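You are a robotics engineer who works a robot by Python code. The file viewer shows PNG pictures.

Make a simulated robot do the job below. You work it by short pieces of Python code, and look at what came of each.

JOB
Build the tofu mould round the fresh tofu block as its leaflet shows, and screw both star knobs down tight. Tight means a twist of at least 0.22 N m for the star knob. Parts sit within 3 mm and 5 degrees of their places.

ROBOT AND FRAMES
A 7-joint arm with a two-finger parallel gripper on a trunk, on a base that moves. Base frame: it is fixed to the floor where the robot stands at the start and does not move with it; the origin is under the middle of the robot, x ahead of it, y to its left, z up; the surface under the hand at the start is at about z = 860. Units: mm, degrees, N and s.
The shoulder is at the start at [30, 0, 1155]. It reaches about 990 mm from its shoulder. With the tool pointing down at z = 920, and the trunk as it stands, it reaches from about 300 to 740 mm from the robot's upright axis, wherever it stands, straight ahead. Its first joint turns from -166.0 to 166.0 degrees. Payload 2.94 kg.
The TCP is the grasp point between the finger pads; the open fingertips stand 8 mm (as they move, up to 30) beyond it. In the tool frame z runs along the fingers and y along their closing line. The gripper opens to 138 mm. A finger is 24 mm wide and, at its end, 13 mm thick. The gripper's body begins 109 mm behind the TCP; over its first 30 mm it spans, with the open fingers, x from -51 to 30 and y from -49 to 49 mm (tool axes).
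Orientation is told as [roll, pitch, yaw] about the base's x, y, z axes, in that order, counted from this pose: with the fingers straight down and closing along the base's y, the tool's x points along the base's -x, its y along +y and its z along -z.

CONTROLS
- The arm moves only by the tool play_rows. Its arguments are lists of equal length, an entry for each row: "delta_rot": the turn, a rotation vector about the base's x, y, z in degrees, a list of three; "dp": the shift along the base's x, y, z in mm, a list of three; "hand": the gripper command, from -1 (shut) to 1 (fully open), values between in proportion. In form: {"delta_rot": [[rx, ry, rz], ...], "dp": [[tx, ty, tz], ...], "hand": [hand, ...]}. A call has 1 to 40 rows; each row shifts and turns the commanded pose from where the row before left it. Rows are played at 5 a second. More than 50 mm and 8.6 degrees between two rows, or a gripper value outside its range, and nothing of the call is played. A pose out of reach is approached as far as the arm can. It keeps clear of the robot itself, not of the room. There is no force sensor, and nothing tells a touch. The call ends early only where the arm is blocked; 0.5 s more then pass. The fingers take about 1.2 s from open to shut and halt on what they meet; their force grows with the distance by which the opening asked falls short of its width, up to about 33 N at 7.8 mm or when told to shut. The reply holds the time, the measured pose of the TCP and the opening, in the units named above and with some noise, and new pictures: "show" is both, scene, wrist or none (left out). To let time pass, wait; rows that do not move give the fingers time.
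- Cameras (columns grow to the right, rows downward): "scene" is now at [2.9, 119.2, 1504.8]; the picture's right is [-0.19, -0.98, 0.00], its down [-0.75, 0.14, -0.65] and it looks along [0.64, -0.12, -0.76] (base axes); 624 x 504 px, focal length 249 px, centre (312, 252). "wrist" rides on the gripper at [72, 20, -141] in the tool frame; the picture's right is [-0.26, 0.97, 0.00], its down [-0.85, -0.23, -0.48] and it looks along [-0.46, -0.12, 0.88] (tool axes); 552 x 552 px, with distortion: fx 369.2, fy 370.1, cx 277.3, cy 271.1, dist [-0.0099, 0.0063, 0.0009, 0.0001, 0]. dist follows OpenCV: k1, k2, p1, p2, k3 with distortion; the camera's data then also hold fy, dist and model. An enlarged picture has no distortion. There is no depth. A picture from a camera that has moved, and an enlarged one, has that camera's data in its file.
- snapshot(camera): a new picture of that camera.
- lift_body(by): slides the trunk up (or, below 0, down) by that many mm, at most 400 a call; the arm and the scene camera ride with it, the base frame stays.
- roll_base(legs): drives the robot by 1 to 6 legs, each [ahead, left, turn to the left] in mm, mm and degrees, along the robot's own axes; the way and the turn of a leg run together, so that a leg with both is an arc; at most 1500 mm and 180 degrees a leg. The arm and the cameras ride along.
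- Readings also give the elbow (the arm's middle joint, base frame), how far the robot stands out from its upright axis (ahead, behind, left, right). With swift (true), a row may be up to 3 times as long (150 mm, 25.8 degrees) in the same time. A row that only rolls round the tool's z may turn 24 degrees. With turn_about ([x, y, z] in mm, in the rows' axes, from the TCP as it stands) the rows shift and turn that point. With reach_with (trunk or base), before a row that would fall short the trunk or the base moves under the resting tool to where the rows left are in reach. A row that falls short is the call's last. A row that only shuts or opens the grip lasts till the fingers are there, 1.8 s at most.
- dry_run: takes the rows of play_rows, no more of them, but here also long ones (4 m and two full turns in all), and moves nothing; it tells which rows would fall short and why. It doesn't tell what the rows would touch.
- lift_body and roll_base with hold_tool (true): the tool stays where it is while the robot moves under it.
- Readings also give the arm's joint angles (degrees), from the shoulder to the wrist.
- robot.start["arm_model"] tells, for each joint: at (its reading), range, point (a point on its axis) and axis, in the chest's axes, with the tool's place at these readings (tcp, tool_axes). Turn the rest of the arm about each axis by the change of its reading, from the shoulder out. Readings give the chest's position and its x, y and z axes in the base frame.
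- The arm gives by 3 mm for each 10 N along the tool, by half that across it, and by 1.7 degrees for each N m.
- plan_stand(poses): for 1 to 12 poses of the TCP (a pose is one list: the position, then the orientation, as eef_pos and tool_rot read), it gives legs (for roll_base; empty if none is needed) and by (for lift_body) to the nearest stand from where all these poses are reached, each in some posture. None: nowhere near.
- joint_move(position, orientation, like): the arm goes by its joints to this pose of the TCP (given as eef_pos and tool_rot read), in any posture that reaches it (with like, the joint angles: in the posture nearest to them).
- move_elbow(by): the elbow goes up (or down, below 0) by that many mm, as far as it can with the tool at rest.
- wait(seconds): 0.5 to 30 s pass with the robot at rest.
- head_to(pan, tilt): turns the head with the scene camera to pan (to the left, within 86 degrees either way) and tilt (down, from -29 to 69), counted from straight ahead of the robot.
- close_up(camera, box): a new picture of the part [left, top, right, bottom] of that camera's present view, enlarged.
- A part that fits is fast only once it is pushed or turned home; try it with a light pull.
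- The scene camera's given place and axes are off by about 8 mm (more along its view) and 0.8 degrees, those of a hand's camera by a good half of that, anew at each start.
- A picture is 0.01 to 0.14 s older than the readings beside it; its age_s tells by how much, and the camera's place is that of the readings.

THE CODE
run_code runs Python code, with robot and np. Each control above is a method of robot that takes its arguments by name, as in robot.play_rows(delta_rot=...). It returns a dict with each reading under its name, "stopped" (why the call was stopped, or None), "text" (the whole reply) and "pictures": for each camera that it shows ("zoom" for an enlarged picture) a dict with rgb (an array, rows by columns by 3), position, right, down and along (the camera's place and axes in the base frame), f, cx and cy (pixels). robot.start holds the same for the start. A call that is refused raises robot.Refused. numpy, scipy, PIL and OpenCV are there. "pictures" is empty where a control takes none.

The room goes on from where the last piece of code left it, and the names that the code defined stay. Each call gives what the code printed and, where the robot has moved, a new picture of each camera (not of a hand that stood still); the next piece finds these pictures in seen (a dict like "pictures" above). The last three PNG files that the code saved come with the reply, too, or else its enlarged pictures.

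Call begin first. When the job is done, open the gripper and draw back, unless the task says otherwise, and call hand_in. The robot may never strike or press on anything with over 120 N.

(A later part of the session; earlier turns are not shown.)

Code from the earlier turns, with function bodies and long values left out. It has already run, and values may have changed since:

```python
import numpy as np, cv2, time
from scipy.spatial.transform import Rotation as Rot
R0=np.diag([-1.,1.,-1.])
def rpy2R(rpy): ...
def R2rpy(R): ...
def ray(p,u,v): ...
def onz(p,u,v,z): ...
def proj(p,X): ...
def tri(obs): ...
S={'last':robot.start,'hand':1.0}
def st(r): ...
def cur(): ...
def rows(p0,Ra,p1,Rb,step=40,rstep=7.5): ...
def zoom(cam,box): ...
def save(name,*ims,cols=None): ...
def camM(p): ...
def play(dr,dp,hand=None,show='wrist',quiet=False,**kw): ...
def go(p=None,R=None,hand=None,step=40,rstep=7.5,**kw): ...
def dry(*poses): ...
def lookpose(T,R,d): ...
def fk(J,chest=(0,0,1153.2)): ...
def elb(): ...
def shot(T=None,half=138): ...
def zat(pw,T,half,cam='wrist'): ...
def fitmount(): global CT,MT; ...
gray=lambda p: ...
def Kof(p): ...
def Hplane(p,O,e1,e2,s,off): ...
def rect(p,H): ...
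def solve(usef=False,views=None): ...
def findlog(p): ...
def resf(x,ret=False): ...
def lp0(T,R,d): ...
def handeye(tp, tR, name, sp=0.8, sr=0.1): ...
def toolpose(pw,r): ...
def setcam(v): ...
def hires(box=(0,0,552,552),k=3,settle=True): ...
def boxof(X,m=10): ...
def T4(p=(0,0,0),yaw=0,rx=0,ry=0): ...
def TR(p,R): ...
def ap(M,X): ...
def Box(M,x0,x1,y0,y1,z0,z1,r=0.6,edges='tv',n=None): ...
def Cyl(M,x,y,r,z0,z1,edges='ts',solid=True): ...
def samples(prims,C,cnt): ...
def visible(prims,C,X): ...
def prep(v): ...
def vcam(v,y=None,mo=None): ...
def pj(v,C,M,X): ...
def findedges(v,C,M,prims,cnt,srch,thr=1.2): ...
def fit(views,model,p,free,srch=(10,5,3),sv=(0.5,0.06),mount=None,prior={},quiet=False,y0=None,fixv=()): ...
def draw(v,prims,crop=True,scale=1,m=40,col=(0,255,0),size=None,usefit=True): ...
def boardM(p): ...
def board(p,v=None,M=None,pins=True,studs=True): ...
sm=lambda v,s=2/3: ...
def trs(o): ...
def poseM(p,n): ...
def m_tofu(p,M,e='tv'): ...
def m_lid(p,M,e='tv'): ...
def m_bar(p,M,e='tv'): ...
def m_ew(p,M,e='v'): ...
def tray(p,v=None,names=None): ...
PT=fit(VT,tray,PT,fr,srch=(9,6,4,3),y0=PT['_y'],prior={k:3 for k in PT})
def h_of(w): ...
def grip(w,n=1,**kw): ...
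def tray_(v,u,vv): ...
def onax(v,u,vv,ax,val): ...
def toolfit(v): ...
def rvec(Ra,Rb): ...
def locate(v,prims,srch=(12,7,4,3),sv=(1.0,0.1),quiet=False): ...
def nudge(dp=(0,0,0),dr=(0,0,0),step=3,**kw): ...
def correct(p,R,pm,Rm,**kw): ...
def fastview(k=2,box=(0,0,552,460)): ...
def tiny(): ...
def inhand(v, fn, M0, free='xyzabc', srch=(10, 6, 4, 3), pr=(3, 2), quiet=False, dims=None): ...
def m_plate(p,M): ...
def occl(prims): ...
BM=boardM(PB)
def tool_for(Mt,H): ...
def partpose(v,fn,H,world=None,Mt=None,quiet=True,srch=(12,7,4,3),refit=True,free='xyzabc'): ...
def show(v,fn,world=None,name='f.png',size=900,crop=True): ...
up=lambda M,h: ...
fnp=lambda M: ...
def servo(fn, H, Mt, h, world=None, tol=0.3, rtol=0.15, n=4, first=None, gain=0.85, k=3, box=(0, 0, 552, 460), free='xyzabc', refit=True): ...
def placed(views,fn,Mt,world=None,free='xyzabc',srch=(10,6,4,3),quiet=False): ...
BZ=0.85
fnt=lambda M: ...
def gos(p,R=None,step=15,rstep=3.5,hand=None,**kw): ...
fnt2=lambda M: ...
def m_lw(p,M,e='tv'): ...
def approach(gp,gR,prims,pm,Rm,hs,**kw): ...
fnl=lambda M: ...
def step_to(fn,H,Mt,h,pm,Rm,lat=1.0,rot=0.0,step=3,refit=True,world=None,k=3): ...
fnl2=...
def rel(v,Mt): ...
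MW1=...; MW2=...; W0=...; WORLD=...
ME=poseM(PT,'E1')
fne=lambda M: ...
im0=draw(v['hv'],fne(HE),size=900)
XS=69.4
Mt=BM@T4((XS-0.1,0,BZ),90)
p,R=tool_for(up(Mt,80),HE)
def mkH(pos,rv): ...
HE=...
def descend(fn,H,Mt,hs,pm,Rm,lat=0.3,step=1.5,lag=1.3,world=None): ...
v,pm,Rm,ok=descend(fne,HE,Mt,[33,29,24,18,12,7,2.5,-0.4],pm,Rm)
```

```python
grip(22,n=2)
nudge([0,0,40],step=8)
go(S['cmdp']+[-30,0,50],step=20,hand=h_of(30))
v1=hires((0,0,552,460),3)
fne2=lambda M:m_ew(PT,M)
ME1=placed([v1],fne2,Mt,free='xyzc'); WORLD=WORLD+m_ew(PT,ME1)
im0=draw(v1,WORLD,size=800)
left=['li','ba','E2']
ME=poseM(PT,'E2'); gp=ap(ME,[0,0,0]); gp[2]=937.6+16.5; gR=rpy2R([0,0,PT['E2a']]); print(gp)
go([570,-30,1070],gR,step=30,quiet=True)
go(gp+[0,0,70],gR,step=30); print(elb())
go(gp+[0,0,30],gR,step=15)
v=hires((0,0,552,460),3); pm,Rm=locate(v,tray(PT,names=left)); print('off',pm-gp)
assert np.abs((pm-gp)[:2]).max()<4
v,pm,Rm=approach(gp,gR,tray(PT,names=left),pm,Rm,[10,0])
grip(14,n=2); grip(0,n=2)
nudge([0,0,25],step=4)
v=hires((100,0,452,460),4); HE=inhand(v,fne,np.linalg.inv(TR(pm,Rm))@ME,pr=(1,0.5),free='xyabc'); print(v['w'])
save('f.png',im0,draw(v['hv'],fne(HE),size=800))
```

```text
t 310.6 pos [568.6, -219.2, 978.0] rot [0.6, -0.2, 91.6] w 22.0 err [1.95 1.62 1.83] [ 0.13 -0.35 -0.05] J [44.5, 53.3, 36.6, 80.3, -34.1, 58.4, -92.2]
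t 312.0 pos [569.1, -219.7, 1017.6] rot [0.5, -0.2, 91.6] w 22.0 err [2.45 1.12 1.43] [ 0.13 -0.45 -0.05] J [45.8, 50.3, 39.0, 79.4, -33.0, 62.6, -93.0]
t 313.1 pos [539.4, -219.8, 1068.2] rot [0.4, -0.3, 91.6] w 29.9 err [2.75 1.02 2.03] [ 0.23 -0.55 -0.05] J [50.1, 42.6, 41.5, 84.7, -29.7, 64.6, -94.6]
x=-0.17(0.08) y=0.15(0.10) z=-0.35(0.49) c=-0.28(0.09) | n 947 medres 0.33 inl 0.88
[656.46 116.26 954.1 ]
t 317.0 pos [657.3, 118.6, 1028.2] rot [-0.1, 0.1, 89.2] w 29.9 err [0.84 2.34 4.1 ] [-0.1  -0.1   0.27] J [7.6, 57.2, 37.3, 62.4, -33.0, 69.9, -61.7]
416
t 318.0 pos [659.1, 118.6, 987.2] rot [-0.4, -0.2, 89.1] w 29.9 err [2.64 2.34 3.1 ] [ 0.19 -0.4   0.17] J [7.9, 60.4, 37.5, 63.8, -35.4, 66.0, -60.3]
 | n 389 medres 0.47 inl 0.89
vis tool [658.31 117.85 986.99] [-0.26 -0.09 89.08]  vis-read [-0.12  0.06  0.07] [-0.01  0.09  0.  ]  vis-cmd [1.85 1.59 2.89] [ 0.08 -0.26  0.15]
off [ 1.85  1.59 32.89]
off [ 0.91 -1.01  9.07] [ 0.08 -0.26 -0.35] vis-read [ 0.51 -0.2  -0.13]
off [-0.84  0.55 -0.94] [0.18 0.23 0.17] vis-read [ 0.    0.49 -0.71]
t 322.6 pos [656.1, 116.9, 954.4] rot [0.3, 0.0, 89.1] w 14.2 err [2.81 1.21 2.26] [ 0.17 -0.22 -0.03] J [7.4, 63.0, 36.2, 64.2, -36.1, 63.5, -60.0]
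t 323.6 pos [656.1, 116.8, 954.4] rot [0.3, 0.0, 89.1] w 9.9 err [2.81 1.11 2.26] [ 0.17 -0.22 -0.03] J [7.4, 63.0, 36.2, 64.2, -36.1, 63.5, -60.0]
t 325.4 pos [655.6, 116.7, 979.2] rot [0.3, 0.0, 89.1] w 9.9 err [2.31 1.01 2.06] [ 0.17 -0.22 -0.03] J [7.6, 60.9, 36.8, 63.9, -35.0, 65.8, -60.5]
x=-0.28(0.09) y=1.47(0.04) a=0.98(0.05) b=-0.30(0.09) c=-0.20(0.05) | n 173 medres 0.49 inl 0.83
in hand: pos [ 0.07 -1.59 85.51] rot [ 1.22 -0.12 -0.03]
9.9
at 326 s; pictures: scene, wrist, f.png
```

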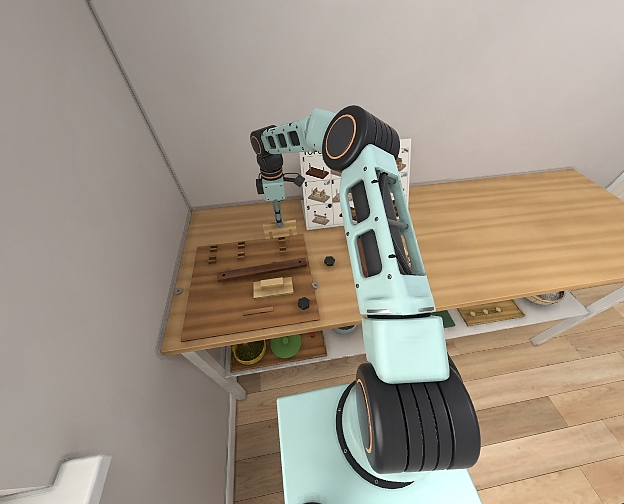

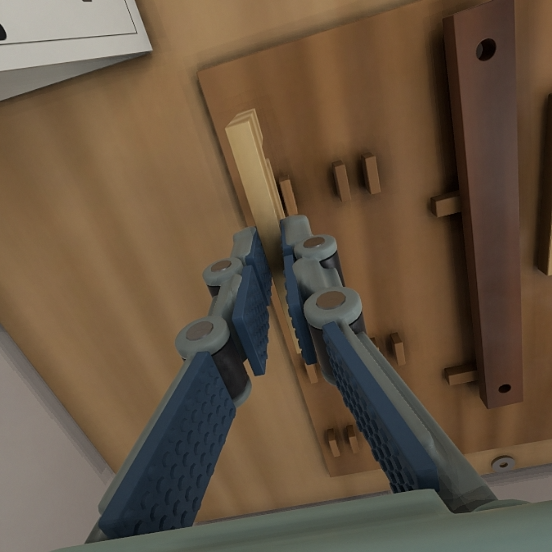

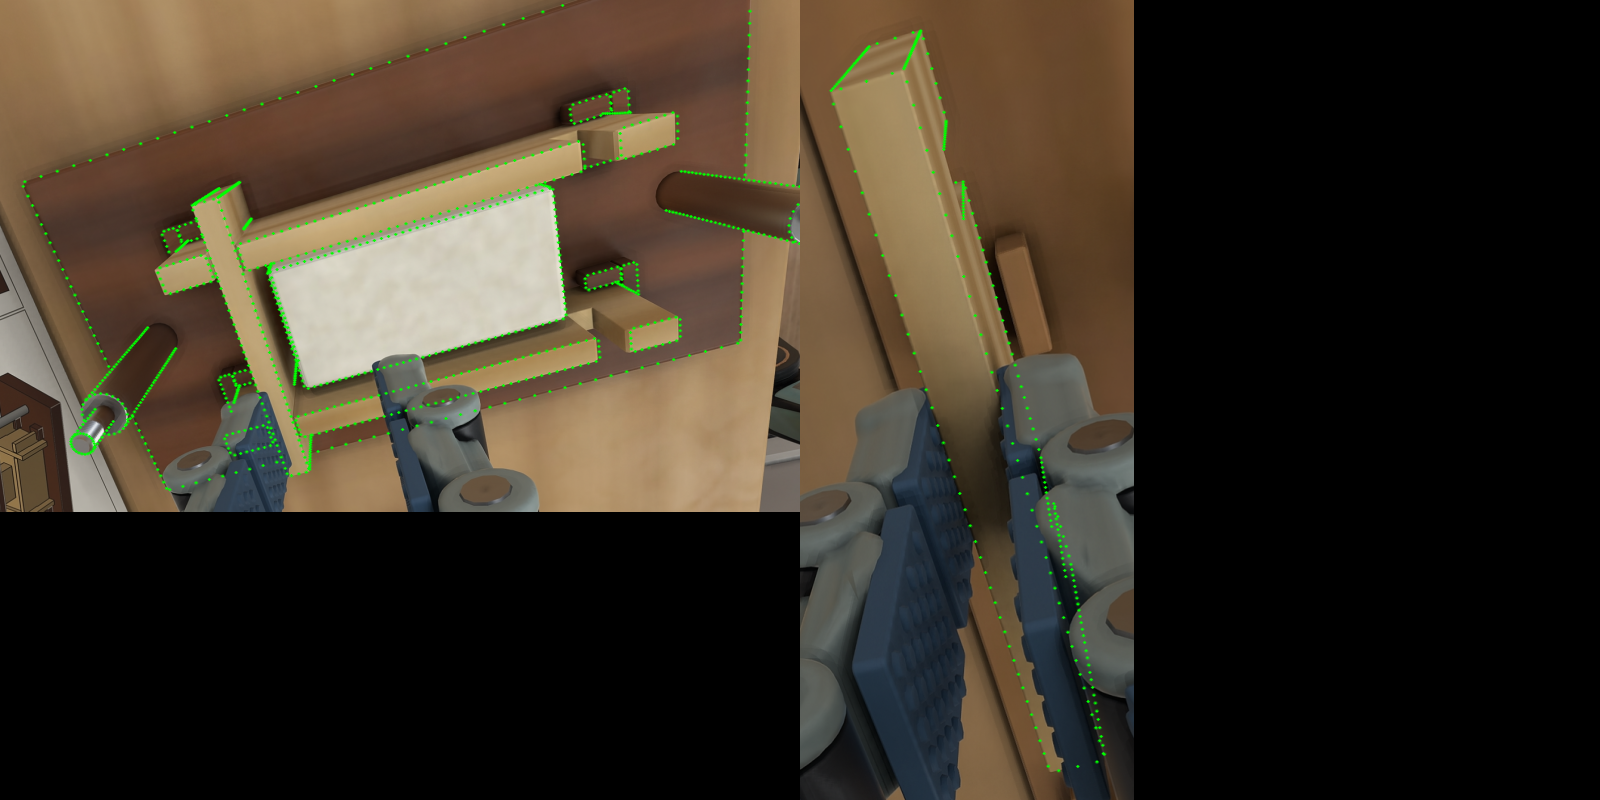

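```python
def anchor(v): S['cmdp']=v['tp'].copy(); S['cmdR']=v['tR'].copy()
anchor(v)
Mt=BM@T4((-XS-0.1,0.1,BZ),90)
gos(S['cmdp']+[-50,0,50],step=20,quiet=True)
gos([470,-40,1100],step=35,rstep=7); print(elb())
p,R=tool_for(up(Mt,125),HE); gos(p,R,step=30,rstep=7); print(elb())
p,R=tool_for(up(Mt,80),HE); gos(p,R,step=15)
v=hires((0,0,552,460),3); pm,Rm,HE2=partpose(v,fne,HE,Mt=Mt,free='xyabc'); im0=draw(v,WORLD+fne(v['Mp']),size=700)
HE=HE2
assert np.abs(rel(v,Mt)[:2]).max()<4
for h,lat,rot,stp in [(72,0.8,0.4,3),(55,0.5,0,4),(42,0.5,0,3),(37,0.5,0,1.5)]:
    v,pm,Rm,HE=step_to(fne,HE,Mt,h,pm,Rm,lat=lat,rot=rot,step=stp,refit=False)
save('f.png',im0,zoom('wrist',[200,80,320,200]))
```

```text
t 329.8 pos [470.8, -38.4, 1102.0] rot [0.3, 0.0, 89.1] w 9.9 err [0.8 1.6 2. ] [ 0.07  0.06 -0.02] J [44.1, 24.0, 48.0, 108.6, -21.3, 56.9, -75.7]
280
t 332.0 pos [430.8, -224.0, 1103.4] rot [1.1, 0.1, 91.6] w 9.9 err [0.87 0.2  0.37] [ 0.02 -0.12 -0.17] J [64.7, 26.1, 45.4, 104.5, -22.1, 59.4, -102.0]
304
t 333.3 pos [429.9, -224.2, 1057.3] rot [1.2, 0.3, 91.7] w 9.9 err [-0.03  0.   -0.73] [-0.18 -0.02 -0.07] J [62.2, 30.0, 42.4, 107.2, -25.8, 53.6, -99.1]
part vs place: d [-0.44  0.32 80.2 ] rot [ 0.25  0.14 -0.21] | in hand [ 0.08 -1.45 85.52] [ 0.89 -0.09  0.05] | vis-read [0.73 0.09 0.67] n 822
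part vs place: d [ 0.22 -0.53 72.98] rot [ 0.26  0.14 -0.21] | in hand [ 0.08 -1.45 85.52] [ 0.89 -0.09  0.05] | vis-read [ 0.65 -0.41  0.11] n 813
part vs place: d [ 0.44  0.52 54.12] rot [ 0.27  0.12 -0.19] | in hand [ 0.08 -1.45 85.52] [ 0.89 -0.09  0.05] | vis-read [ 0.   -0.2   0.25] n 774
part vs place: d [-0.12  0.7  42.89] rot [ 0.28  0.12 -0.19] | in hand [ 0.08 -1.45 85.52] [ 0.89 -0.09  0.05] | vis-read [-0.5   0.42  0.54] n 731
part vs place: d [-0.08 -0.38 36.92] rot [ 0.28  0.1  -0.19] | in hand [ 0.08 -1.45 85.52] [ 0.89 -0.09  0.05] | vis-read [-0.2   0.47  0.74] n 730
at 340 s; pictures: scene, wrist, f.png
```

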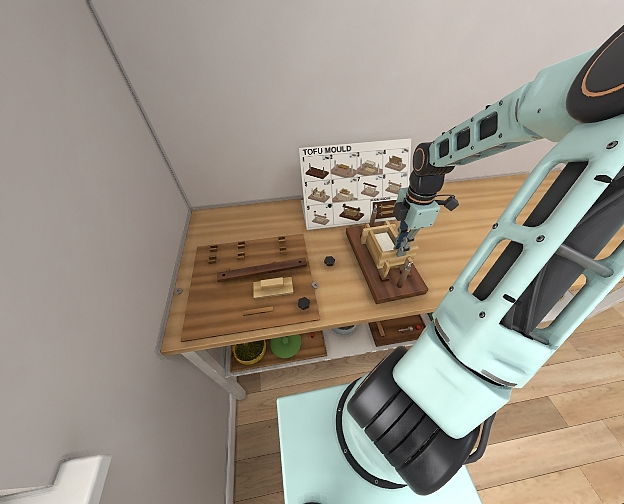

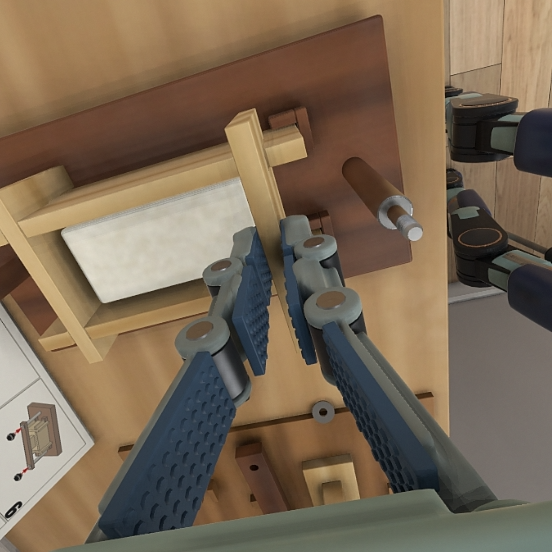

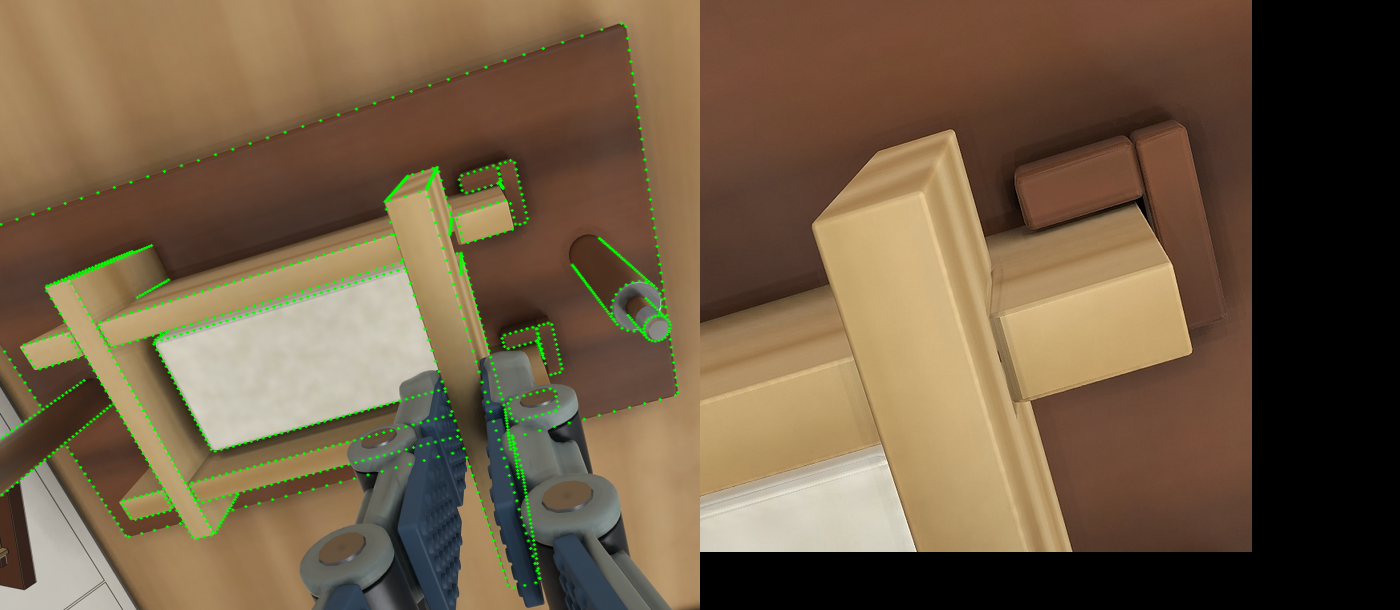

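```python
v,pm,Rm,ok=descend(fne,HE,Mt,[33,29,24,18,12,7,2.5,-0.4],pm,Rm)
print(ok,S['cmdp']-pm); inhand(v,fne,HE,free='xyabc',pr=(1,.5)); tiny()
```

```text
part vs place: d [-0.1  -0.37 32.74] rot [ 0.26  0.14 -0.2 ] | in hand [ 0.08 -1.45 85.52] [ 0.89 -0.09  0.05] | vis-read [ 0.36 -0.14  0.55] n 724
part vs place: d [-0.23 -0.33 29.7 ] rot [ 0.27  0.14 -0.19] | in hand [ 0.08 -1.45 85.52] [ 0.89 -0.09  0.05] | vis-read [-0.01 -0.01  0.01] n 713
part vs place: d [ 0.11 -0.67 24.14] rot [ 0.28  0.14 -0.18] | in hand [ 0.08 -1.45 85.52] [ 0.89 -0.09  0.05] | vis-read [ 0.38 -0.29  0.22] n 679
part vs place: d [ 0.18 -0.8  18.01] rot [ 0.29  0.13 -0.18] | in hand [ 0.08 -1.45 85.52] [ 0.89 -0.09  0.05] | vis-read [0.29 0.13 0.71] n 648
part vs place: d [-0.03 -0.81 12.03] rot [ 0.29  0.12 -0.19] | in hand [ 0.08 -1.45 85.52] [ 0.89 -0.09  0.05] | vis-read [0.07 0.3  0.55] n 638
part vs place: d [ 0.78 -0.35  7.07] rot [ 0.25  0.18 -0.21] | in hand [ 0.08 -1.45 85.52] [ 0.89 -0.09  0.05] | vis-read [-0.2   0.87  0.7 ] n 582
part vs place: d [ 0.1  -0.08  2.25] rot [ 0.26  0.17 -0.21] | in hand [ 0.08 -1.45 85.52] [ 0.89 -0.09  0.05] | vis-read [-0.44 -0.67 -0.01] n 620
part vs place: d [ 0.1  -0.08  0.17] rot [ 0.29  0.12 -0.2 ] | in hand [ 0.08 -1.45 85.52] [ 0.89 -0.09  0.05] | vis-read [ 0.1   0.77 -0.15] n 608
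True [-0.84 -0.49 -2.12]
x=0.04(0.10) y=-0.07(0.06) a=-0.20(0.07) b=-0.04(0.11) c=-0.01(0.06) | n 147 medres 0.34 inl 0.84
in hand: pos [ 0.05 -1.23 85.53] rot [ 0.7  -0.14  0.04]
at 353 s; pictures: scene, wrist, x.png
```

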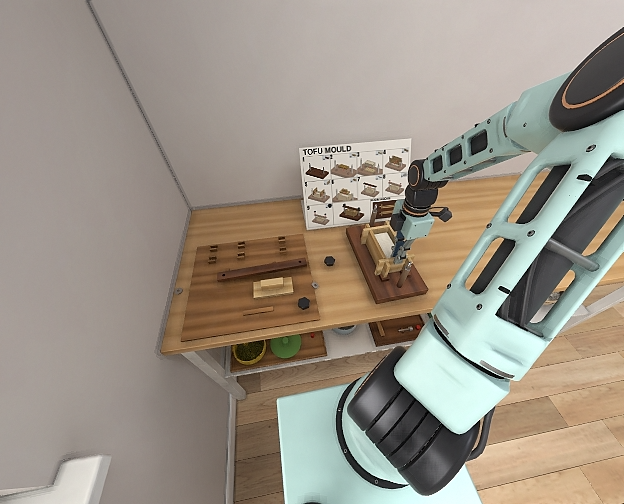

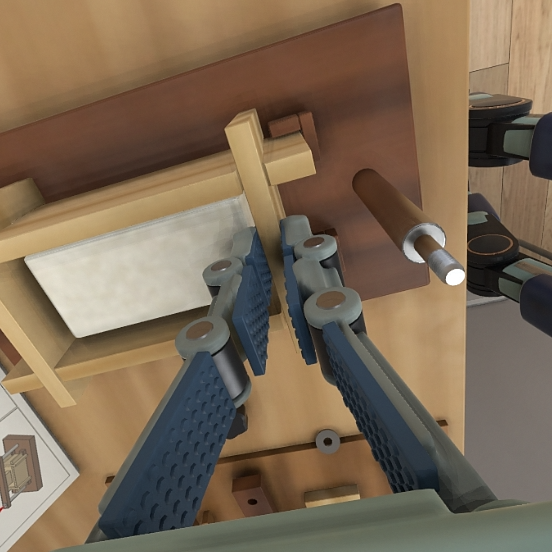

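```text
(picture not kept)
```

```python
grip(22,n=2)
nudge([0,0,40],step=8)
go(S['cmdp']+[30,0,45],step=20)
go([499,-215,1060],hand=1,step=20)
v1=hires((0,0,552,460),3); anchor(v1)
go([480,-215,1075],[0,0,5],step=20)
v2=hires((0,0,552,460),3); anchor(v2)
PLC=dict(W1=(fnl2,BM@T4((0,-36,BZ))),W2=(fnl2,BM@T4((0,36,BZ))),E1=(fne2,BM@T4((XS,0,BZ),90)),E2=(fne2,BM@T4((-XS,0,BZ),90)))
POS=dict(W1=MW1,W2=MW2,E1=ME1,E2=PLC['E2'][1])
for k in ('E2','E1','W1','W2'):
    print(k,end=' '); POS[k]=placed([v1,v2],*PLC[k],world=W0+sum([PLC[j][0](POS[j]) for j in POS if j!=k],[]),srch=(6,4,3))
WORLD=W0+sum([PLC[j][0](POS[j]) for j in POS],[])
save('f.png',draw(v1,WORLD,size=900))
```

```text
t 353.7 pos [430.8, -224.3, 978.5] rot [1.2, 0.4, 91.7] w 22.0 err [1.55 0.15 2.41] [-0.34  0.07 -0.15] J [57.2, 37.9, 36.1, 109.7, -32.6, 44.0, -93.9]
t 355.1 pos [430.5, -223.7, 1017.3] rot [1.1, 0.4, 91.7] w 22.0 err [1.25 0.75 1.21] [-0.34 -0.03 -0.15] J [60.4, 34.1, 40.4, 109.0, -30.0, 48.7, -95.8]
t 356.1 pos [462.6, -224.5, 1064.7] rot [1.2, 0.4, 91.7] w 22.0 err [ 3.35 -0.05  3.61] [-0.34  0.07 -0.15] J [58.7, 33.4, 42.2, 101.2, -27.1, 57.0, -97.4]
t 357.4 pos [499.5, -214.6, 1061.3] rot [1.2, 0.0, 91.7] w 138.0 err [0.5 0.4 1.3] [ 0.06  0.08 -0.15] J [53.1, 37.8, 40.9, 94.0, -28.2, 60.1, -95.0]
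t 360.6 pos [482.0, -213.0, 1074.3] rot [-0.1, 0.0, 5.0] w 138.0 err [ 2.   2.  -0.7] [-0.1  -0.01 -0.  ] J [42.9, 29.1, 23.1, 98.4, -13.4, 55.3, -19.8]
E2 x=-0.02(0.08) y=0.29(0.08) z=-0.36(0.21) a=0.36(0.08) b=-0.01(0.11) c=-0.12(0.04) | n 2389 medres 0.30 inl 0.90
E1 x=-0.12(0.08) y=0.14(0.24) z=-0.30(0.23) a=-0.08(0.24) b=0.00(0.11) c=-0.21(0.07) | n 2386 medres 0.28 inl 0.90
W1 x=0.06(0.10) y=0.14(0.11) z=-0.15(0.14) a=0.08(0.10) b=-0.10(0.11) c=-0.11(0.03) | n 2400 medres 0.24 inl 0.93
W2 x=0.20(0.09) y=0.24(0.16) z=-0.19(0.14) a=0.11(0.14) b=-0.08(0.10) c=-0.15(0.04) | n 2404 medres 0.20 inl 0.93
at 361 s; pictures: scene, wrist, f.png
```

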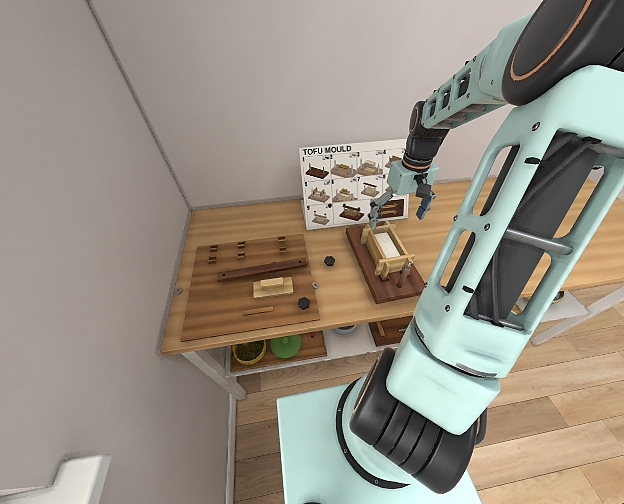

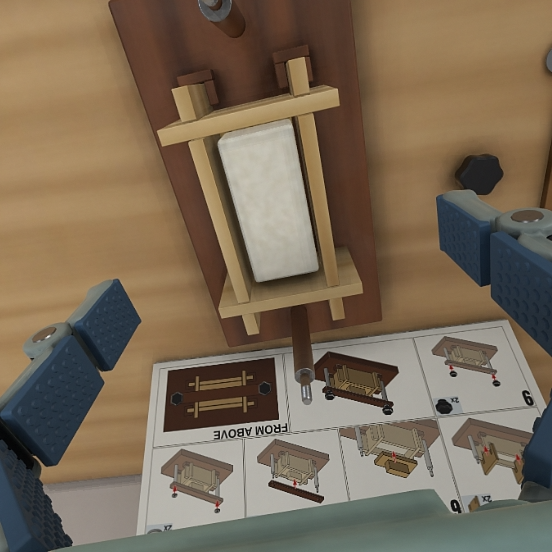

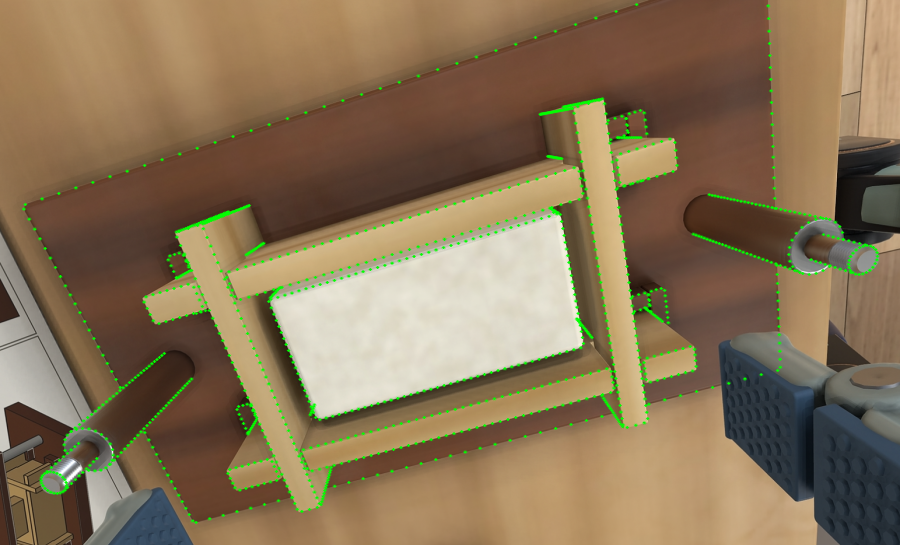

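```python
left=['li','ba']
PT['liz']=867.7; PT['lH']-=1.2; PT['hH']-=1.2
MLI=poseM(PT,'li'); gp=ap(MLI,[0,0,0]); gp[2]=919.0; gR=rpy2R([0,0,PT['lia']]); print(gp,PT['lH'],PT['hH'])
go([490,-20,1060],[0,0,45],step=30,hand=h_of(44),quiet=True)
go(gp+[0,0,90],gR,step=30); print(elb())
go(gp+[0,0,35],gR,step=15)
v=hires((0,0,552,460),3); pm,Rm=locate(v,tray(PT,names=left)); print('off',pm-gp)
assert np.abs((pm-gp)[:2]).max()<4
v,pm,Rm=approach(gp,gR,tray(PT,names=left),pm,Rm,[12,0])
grip(28,n=2); grip(0,n=2)
nudge([0,0,25],step=4)
fnli=lambda M:m_lid(PT,M,'t')
v=hires((100,0,452,460),3); HI=inhand(v,fnli,np.linalg.inv(TR(pm,Rm))@MLI,pr=(1,0.5),free='xyabc'); print(v['w']); anchor(v)
assert 22<v['w']<26
Mt=BM@T4((0,0.15,BZ+51.8),-0.1)
gos([480,60,1050],[0,0,60],step=25,rstep=6,quiet=True)
p,R=tool_for(up(Mt,85),HI); gos([500,-40,p[2]],R,step=30,rstep=7); print(elb())
gos(p,R,step=25)
p,R=tool_for(up(Mt,30),HI); gos(p,R,step=15)
v=hires((0,0,552,460),3); pm,Rm,HI=partpose(v,fnli,HI,Mt=Mt,free='xyabc'); show(v,fnli,size=800)
```

```text
[450.24 165.25 919.  ] 11.78849393753394 42.15871282662091
t 365.0 pos [449.9, 165.7, 1009.7] rot [0.0, 0.0, 88.8] w 43.8 err [-0.34  0.45  0.7 ] [ 0.   -0.   -0.12] J [12.6, 34.4, 43.1, 111.8, -32.4, 46.4, -40.1]
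304
t 366.2 pos [449.8, 166.0, 952.7] rot [0.1, 0.1, 88.8] w 43.8 err [-0.44  0.75 -1.3 ] [-0.1   0.1  -0.12] J [8.2, 40.3, 37.4, 112.6, -37.9, 39.9, -35.8]
 | n 333 medres 0.19 inl 0.92
vis tool [448.12 165.53 953.7 ] [-0.11  0.1  88.69]  vis-read [-0.48 -0.01  0.34] [-0.    0.01  0.03]  vis-cmd [-2.12  0.28 -0.3 ] [-0.1  -0.1  -0.23]
off [-2.12  0.28 34.7 ]
off [-0.43 -1.13 12.07] [-0.11 -0.1   0.31] vis-read [-0.19 -0.68  0.06]
off [ 0.07  0.87 -0.06] [ 0.33 -0.11 -0.23] vis-read [ 0.48 -0.62 -0.03]
t 371.0 pos [450.2, 167.5, 918.5] rot [0.0, -0.5, 88.7] w 27.5 err [-2.19  1.4  -0.74] [ 0.28 -0.21 -0.14] J [5.9, 44.1, 33.9, 112.3, -41.0, 35.8, -33.8]
t 372.0 pos [450.2, 167.5, 918.4] rot [-0.1, -0.5, 88.7] w 23.8 err [-2.19  1.4  -0.84] [ 0.28 -0.31 -0.15] J [5.8, 44.1, 33.9, 112.3, -41.0, 35.8, -33.7]
t 373.7 pos [450.9, 166.6, 944.4] rot [0.0, -0.5, 88.7] w 23.8 err [-1.49  0.5   0.16] [ 0.28 -0.21 -0.14] J [7.8, 41.3, 36.4, 112.4, -38.4, 38.6, -35.9]
x=-0.00(0.09) y=-0.20(0.08) a=-0.12(0.12) b=-0.05(0.09) c=0.06(0.07) | n 147 medres 0.23 inl 0.91
in hand: pos [ 1.12 -0.35 51.23] rot [-0.22  0.28 -0.17]
23.8
t 379.7 pos [501.7, -38.3, 1079.3] rot [-0.3, 0.0, 1.6] w 23.8 err [ 1.7   1.7  -1.24] [-0.09  0.27  0.07] J [23.9, 25.0, 24.2, 104.0, -12.8, 53.6, 4.3]
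274
t 382.5 pos [501.5, -222.1, 1079.9] rot [-0.3, 0.0, 1.8] w 23.8 err [ 1.47 -0.44 -0.64] [-0.09  0.27  0.27] J [40.9, 31.3, 21.5, 93.5, -13.3, 57.6, -16.8]
t 384.2 pos [501.5, -221.0, 1024.9] rot [-0.3, 0.0, 1.8] w 23.8 err [ 1.47  0.66 -0.64] [-0.09  0.27  0.27] J [39.4, 35.8, 19.7, 96.1, -15.1, 50.5, -15.2]
part vs place: d [ 1.18  0.37 29.68] rot [-0.14  0.18  0.12] | in hand [ 1.2  -0.38 51.23] [-0.18  0.24 -0.1 ] | vis-read [ 0.13  0.29 -0.08] n 567
at 385 s; pictures: scene, wrist, f.png
```

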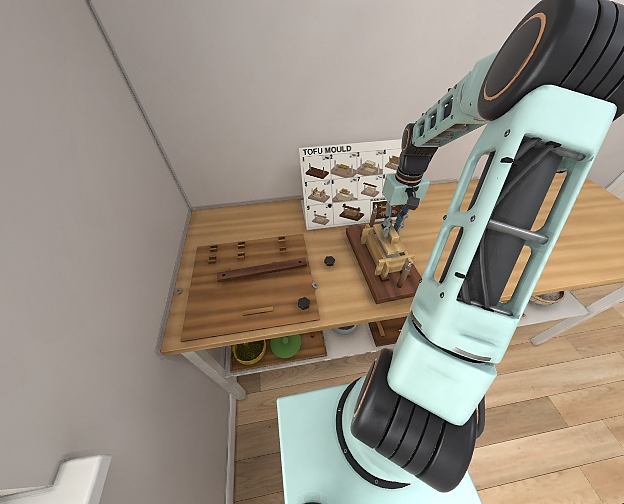

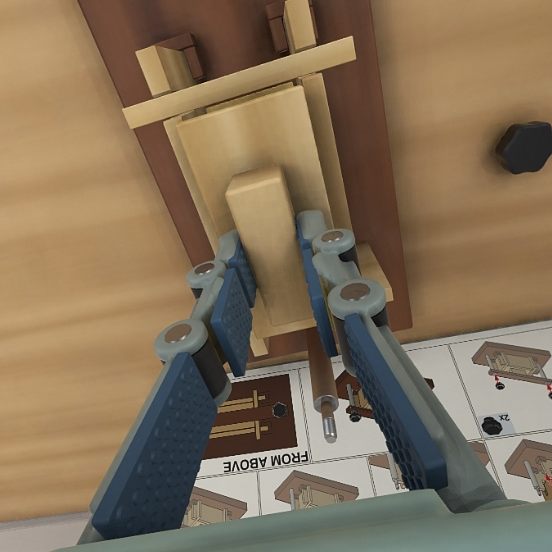

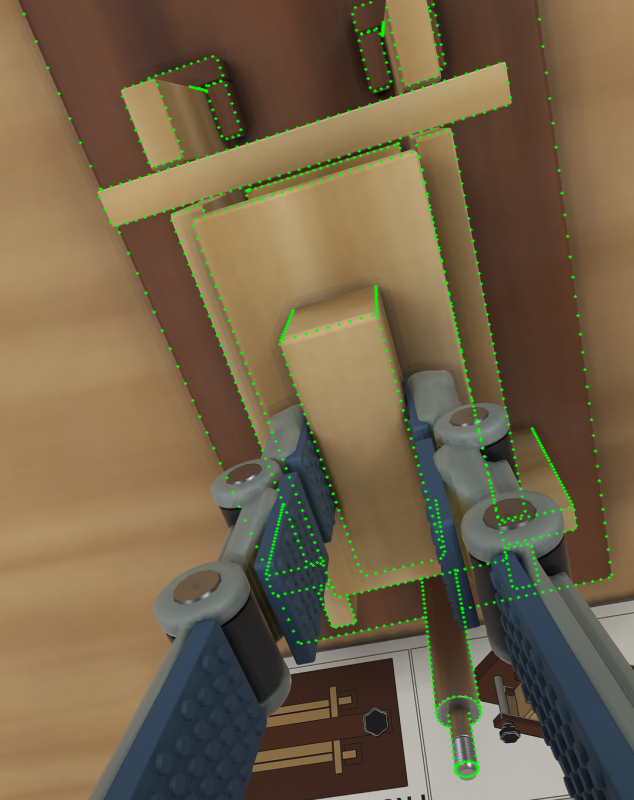

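```python
v,pm,Rm,ok=descend(fnli,HI,Mt,[23,20],pm,Rm,lat=0.65,step=2)
if np.abs(rel(v,Mt)[:2]).max()<1.0:
    v,pm,Rm,ok=descend(fnli,HI,Mt,[16,10,4,1.6,0.3],pm,Rm,lat=0.5,step=1.5)
print(ok,S['cmdp']-pm); inhand(v,fnli,HI,free='xyzabc',pr=(1,.5)); tiny()
```

```text
part vs place: d [ 0.47  0.72 22.3 ] rot [-0.14  0.2   0.12] | in hand [ 1.2  -0.38 51.23] [-0.18  0.24 -0.1 ] | vis-read [ 0.21 -0.32  0.43] n 589
part vs place: d [ 0.36 -0.32 20.52] rot [-0.13  0.18  0.12] | in hand [ 1.2  -0.38 51.23] [-0.18  0.24 -0.1 ] | vis-read [-0.38 -0.28  0.6 ] n 601
part vs place: d [ 0.5  -0.31 17.1 ] rot [-0.14  0.18  0.13] | in hand [ 1.2  -0.38 51.23] [-0.18  0.24 -0.1 ] | vis-read [ 0.6  -0.74  0.72] n 604
part vs place: d [-0.49 -0.25  9.69] rot [-0.13  0.18  0.12] | in hand [ 1.2  -0.38 51.23] [-0.18  0.24 -0.1 ] | vis-read [-0.06 -0.67  0.43] n 611
part vs place: d [-0.51 -0.37  3.48] rot [-0.14  0.18  0.13] | in hand [ 1.2  -0.38 51.23] [-0.18  0.24 -0.1 ] | vis-read [-0.28 -0.35  0.65] n 605
part vs place: d [ 0.5  -0.16  1.52] rot [-0.15  0.17  0.12] | in hand [ 1.2  -0.38 51.23] [-0.18  0.24 -0.1 ] | vis-read [ 0.15 -0.62  1.48] n 614
part vs place: d [ 0.52 -0.16  0.3 ] rot [-0.15  0.17  0.12] | in hand [ 1.2  -0.38 51.23] [-0.18  0.24 -0.1 ] | vis-read [ 0.05 -0.43  0.37] n 611
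True [-2.04 -0.03  0.32]
x=-0.03(0.09) y=0.03(0.07) z=-0.12(0.13) a=0.04(0.11) b=0.11(0.10) c=0.02(0.07) | n 142 medres 0.12 inl 0.93
in hand: pos [ 1.27 -0.39 51.11] rot [-0.13  0.35 -0.08]
at 395 s; pictures: scene, wrist, x.png
```

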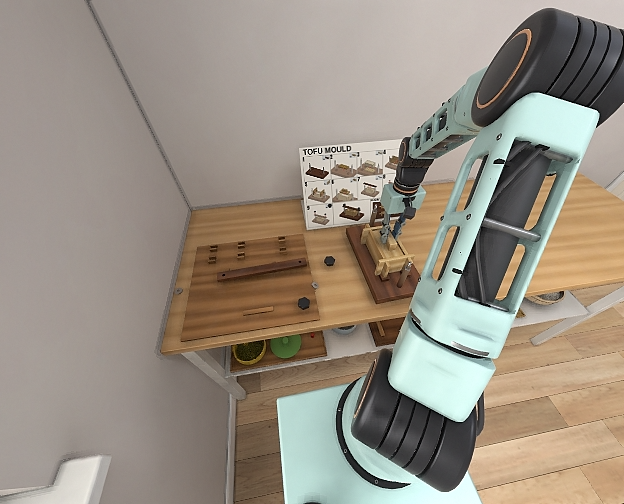

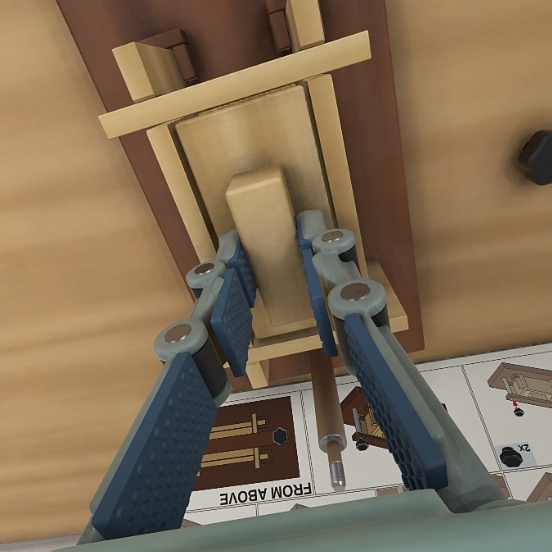

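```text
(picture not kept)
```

```python
grip(36,n=2)
nudge([0,0,45],step=8)
go(S['cmdp']+[-20,0,40],step=20,hand=h_of(70))
v1=hires((0,0,552,460),3); anchor(v1)
MLID=placed([v1],fnli,Mt,free='xyzc'); WORLD=WORLD+m_lid(PT,MLID,'t'); im0=draw(v1,WORLD,size=700)
left=['ba']
MB=poseM(PT,'ba'); gp=ap(MB,[0,0,0]); gp[2]=909.5; gR=rpy2R([0,0,PT['baa']]); print(gp)
go([500,-20,1070],[0,0,45],step=30,hand=h_of(50),quiet=True)
go(gp+[0,0,110],gR,step=30); print(elb())
vb1=hires((0,0,552,460),3); pm,Rm=locate(vb1,tray(PT,names=left))
go(gp+[0,0,35],gR,step=15)
v=hires((0,0,552,460),3); pm,Rm=locate(v,tray(PT,names=left)); print('off',pm-gp)
assert np.abs((pm-gp)[:2]).max()<4
v,pm,Rm=approach(gp,gR,tray(PT,names=left),pm,Rm,[12,0])
save('f.png',im0,draw(v,tray(PT,names=left),size=700,crop=False))
```

```text
t 395.6 pos [500.4, -220.6, 996.2] rot [0.2, -0.2, 1.6] w 36.0 err [1.62 1.1  0.05] [0.42 0.09 0.07] J [39.2, 38.5, 18.9, 97.0, -15.7, 47.1, -15.1]
t 397.3 pos [500.4, -222.5, 1041.6] rot [0.2, -0.2, 1.6] w 36.0 err [ 1.62 -0.8   0.45] [0.42 0.09 0.07] J [40.0, 34.2, 20.0, 95.5, -13.7, 52.6, -16.6]
t 398.3 pos [481.7, -221.3, 1081.2] rot [-0.2, -0.2, 1.7] w 70.2 err [2.92 0.4  0.05] [0.02 0.08 0.17] J [41.9, 28.4, 20.8, 97.6, -11.8, 55.9, -18.5]
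x=0.55(0.11) y=0.07(0.05) z=-0.24(0.24) c=0.05(0.06) | n 1168 medres 0.14 inl 0.93
[521.84 192.92 909.5 ]
t 402.6 pos [519.6, 194.2, 1017.2] rot [-0.1, 0.1, 91.6] w 49.9 err [-2.24  1.28 -2.3 ] [-0.1  -0.1  -0.22] J [6.9, 43.0, 41.0, 94.6, -33.2, 55.2, -45.7]
341
 | n 109 medres 0.28 inl 0.77
vis tool [ 518.95  193.79 1017.7 ] [-0.14  0.03 91.53]  vis-read [-0.37  0.28 -0.05] [ 0.02  0.02 -0.01]  vis-cmd [-2.88  0.87 -1.8 ] [-0.02 -0.14 -0.28]
t 404.5 pos [520.8, 192.9, 942.8] rot [-0.1, 0.1, 91.6] w 49.9 err [-1.04 -0.02 -1.7 ] [-0.1  -0.1  -0.22] J [4.7, 50.2, 37.1, 95.4, -38.6, 48.1, -42.2]
 | n 103 medres 0.21 inl 0.81
vis tool [520.81 192.46 943.43] [-0.    0.1  91.55]  vis-read [ 0.05  0.49 -0.14] [ 0.02  0.01 -0.05]  vis-cmd [-1.03 -0.46 -1.07] [-0.1  -0.01 -0.27]
off [-1.03 -0.46 33.93]
off [-0.84  0.85 10.76] [-0.01  0.01  0.27] vis-read [0.28 0.99 0.21]
off [0.33 0.26 0.09] [-0.07  0.09 -0.24] vis-read [-0.02  0.14 -1.11]
at 408 s; pictures: scene, wrist, f.png
```

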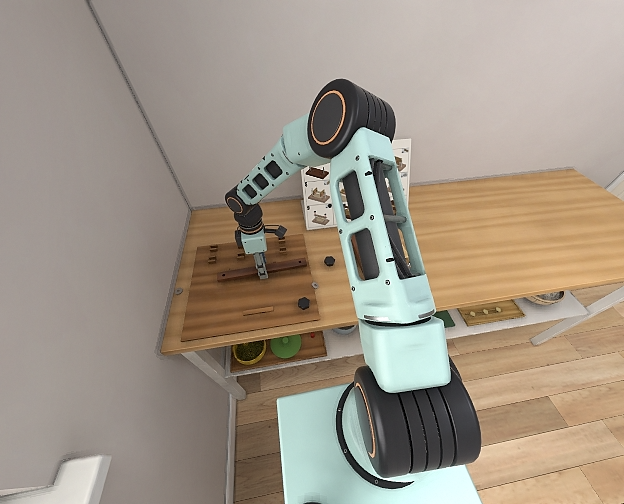

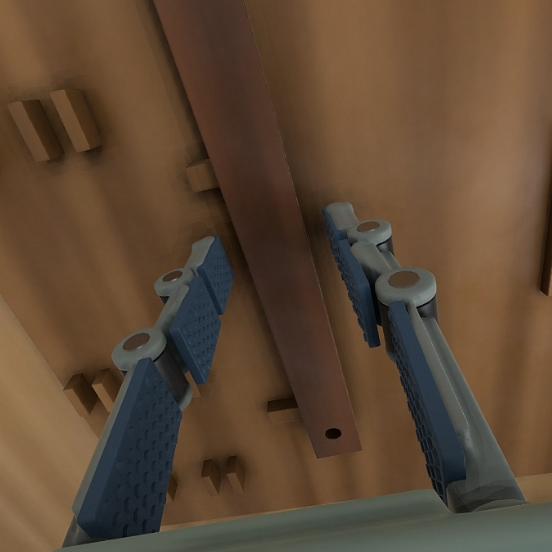

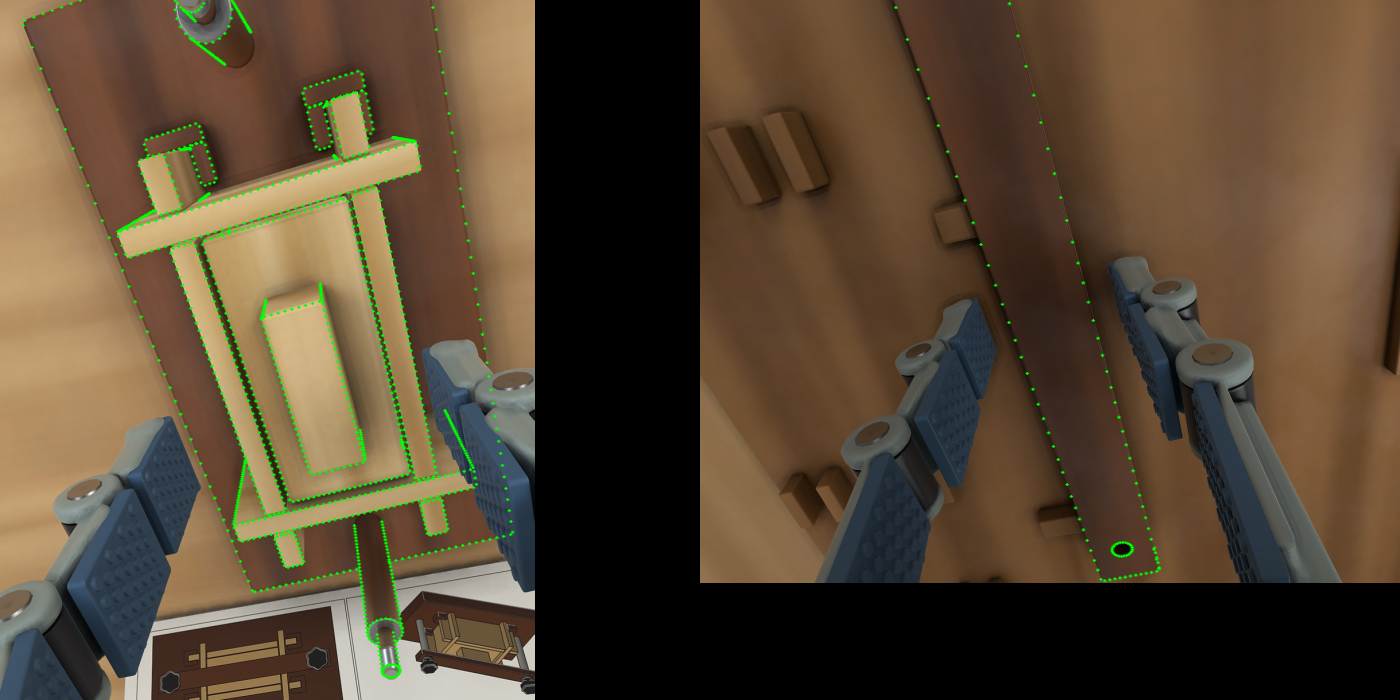

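```python
PT['rH']=PT['rH']+PT['baz']-877.7; PT['baz']=877.7; MB=poseM(PT,'ba'); print(PT['rH'])
grip(34,n=2); grip(0,n=2)
nudge([0,0,25],step=4)
fnb=lambda M:m_bar(PT,M,'t')
v=hires((100,0,452,490),3); H0b=np.linalg.inv(TR(pm,Rm))@MB; print(H0b[:3,3]); HB=inhand(v,fnb,H0b,pr=(0.5,0.3),free='xyabc'); print(v['w']); anchor(v)
assert 28<v['w']<32
Mt=BM@T4((0,0,BZ+94.0))
gos(S['cmdp']+[0,0,110],step=20,quiet=True)
p,R=tool_for(up(Mt,60),HB); print(p)
gos([500,60,p[2]],[0,0,50],step=25,rstep=5,quiet=True)
gos([500,-60,p[2]],R,step=25,rstep=5); print(elb())
gos(p,R,step=25)
p,R=tool_for(up(Mt,38),HB); gos(p,R,step=8)
v=hires((0,0,552,490),3); pm,Rm,HB2=partpose(v,fnb,HB,Mt=Mt,free='xyabc'); show(v,fnb,size=900)
```

```text
14.000092520707312
t 409.6 pos [523.2, 193.5, 911.1] rot [0.1, 0.1, 91.5] w 34.1 err [-0.11  0.98 -0.7 ] [-0.21  0.1  -0.31] J [3.2, 53.5, 34.8, 94.8, -40.5, 45.1, -41.1]
t 410.6 pos [523.2, 193.5, 911.0] rot [0.1, 0.1, 91.5] w 29.8 err [-0.11  0.98 -0.8 ] [-0.21  0.1  -0.31] J [3.1, 53.5, 34.8, 94.8, -40.5, 45.1, -41.1]
t 412.3 pos [522.4, 192.3, 936.2] rot [0.1, 0.1, 91.4] w 29.8 err [-0.91 -0.22 -0.6 ] [-0.21  0.1  -0.41] J [4.1, 50.9, 36.3, 95.1, -38.7, 47.4, -42.3]
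[ 0.21 -0.11 31.89]
x=0.01(0.38) y=-0.18(0.10) a=0.06(0.27) b=-0.03(0.11) c=0.05(0.04) | n 87 medres 0.16 inl 0.89
in hand: pos [ 0.21 -0.32 31.89] rot [ 0.16 -0.09 -0.19]
29.8
[ 499.44 -222.14 1078.39]
t 421.8 pos [500.3, -59.6, 1079.6] rot [0.1, -0.1, 1.4] w 29.8 err [0.3  0.4  1.21] [-0.05 -0.2  -0.21] J [27.4, 25.3, 25.2, 103.9, -12.9, 53.6, 1.9]
277
t 424.4 pos [499.7, -222.5, 1078.3] rot [0.1, -0.1, 1.4] w 29.8 err [ 0.26 -0.36 -0.09] [-0.05 -0.2  -0.21] J [40.6, 31.2, 20.6, 93.6, -12.3, 57.3, -17.5]
t 425.6 pos [498.9, -222.0, 1057.0] rot [0.1, -0.1, 1.4] w 29.8 err [-0.54  0.14  0.61] [-0.05 -0.2  -0.21] J [40.1, 32.8, 20.0, 95.0, -13.0, 54.5, -17.0]
part vs place: d [-0.34 -0.18 38.94] rot [-0.12 -0.2  -0.1 ] | in hand [ 0.26 -0.4  31.89] [ 0.26 -0.1  -0.19] | vis-read [-0.6   0.31  0.12] n 416
at 426 s; pictures: scene, wrist, f.png
```

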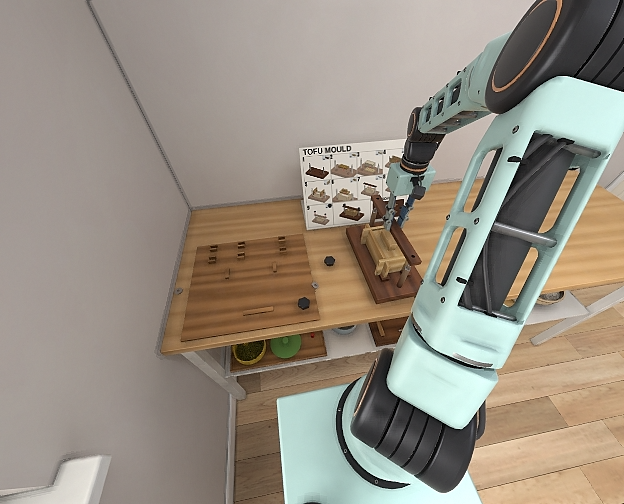

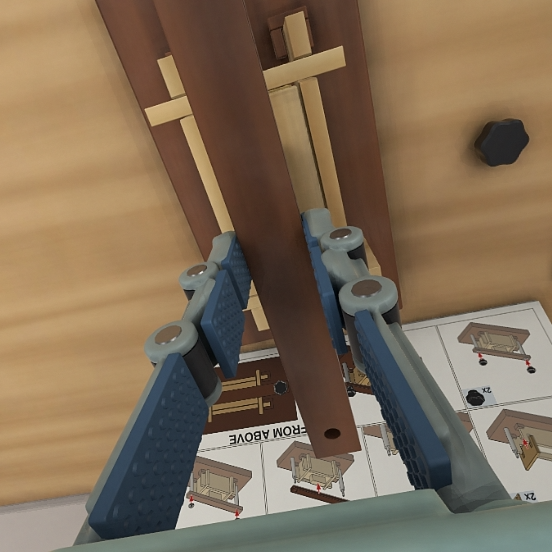

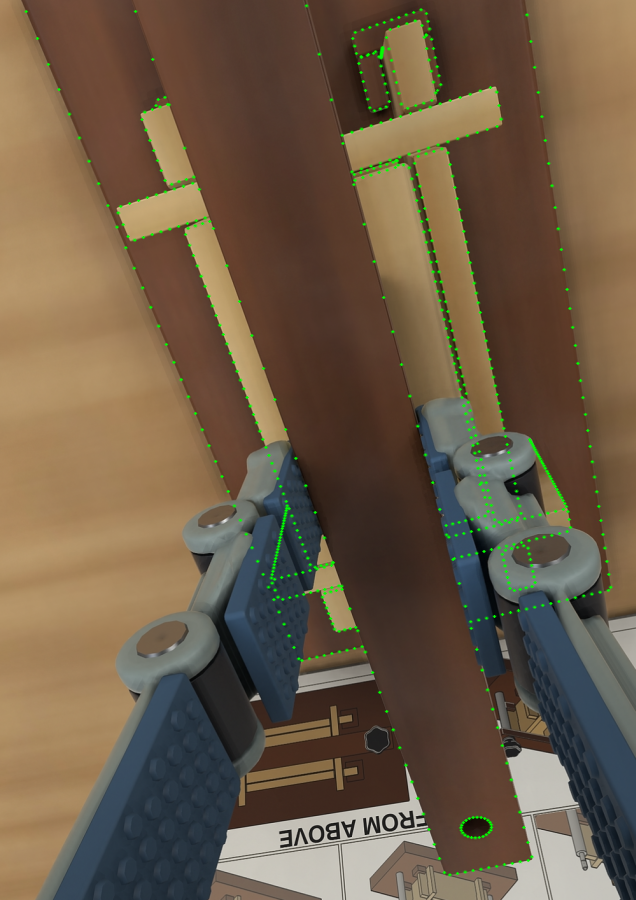

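```python
HB=HB2
v,pm,Rm,ok=descend(fnb,HB,Mt,[30,26.5],pm,Rm,lat=0.5,step=2)
if np.abs(rel(v,Mt)[:2]).max()<0.8:
    v,pm,Rm,ok=descend(fnb,HB,Mt,[23,20],pm,Rm,lat=0.4,step=1)
print(ok,S['cmdp']-pm); inhand(v,fnb,HB,free='xyabc',pr=(0.3,.5))
save('f.png',zoom('wrist',[285,385,377,477]),zoom('scene',[355,190,459,274]))
```

```text
part vs place: d [-0.72 -0.31 30.14] rot [-0.13 -0.2  -0.1 ] | in hand [ 0.26 -0.4  31.89] [ 0.26 -0.1  -0.19] | vis-read [-0.64 -0.57  0.84] n 468
part vs place: d [-0.65 -0.33 26.44] rot [-0.12 -0.2  -0.09] | in hand [ 0.26 -0.4  31.89] [ 0.26 -0.1  -0.19] | vis-read [0.08 0.05 0.73] n 462
part vs place: d [ 0.39  0.4  23.14] rot [-0.14 -0.02 -0.13] | in hand [ 0.26 -0.4  31.89] [ 0.26 -0.1  -0.19] | vis-read [ 0.37 -0.63  0.25] n 492
part vs place: d [ 0.41  0.18 19.79] rot [-0.13 -0.2  -0.11] | in hand [ 0.26 -0.4  31.89] [ 0.26 -0.1  -0.19] | vis-read [-0.25  0.24  0.66] n 487
True [ 0.28 -0.04 -0.95]
x=0.03(0.27) y=0.04(0.13) a=0.01(0.36) b=0.01(0.08) c=0.02(0.03) | n 87 medres 0.33 inl 0.84
in hand: pos [ 0.29 -0.36 31.89] rot [ 0.27 -0.09 -0.17]
at 432 s; pictures: scene, wrist, f.png
```

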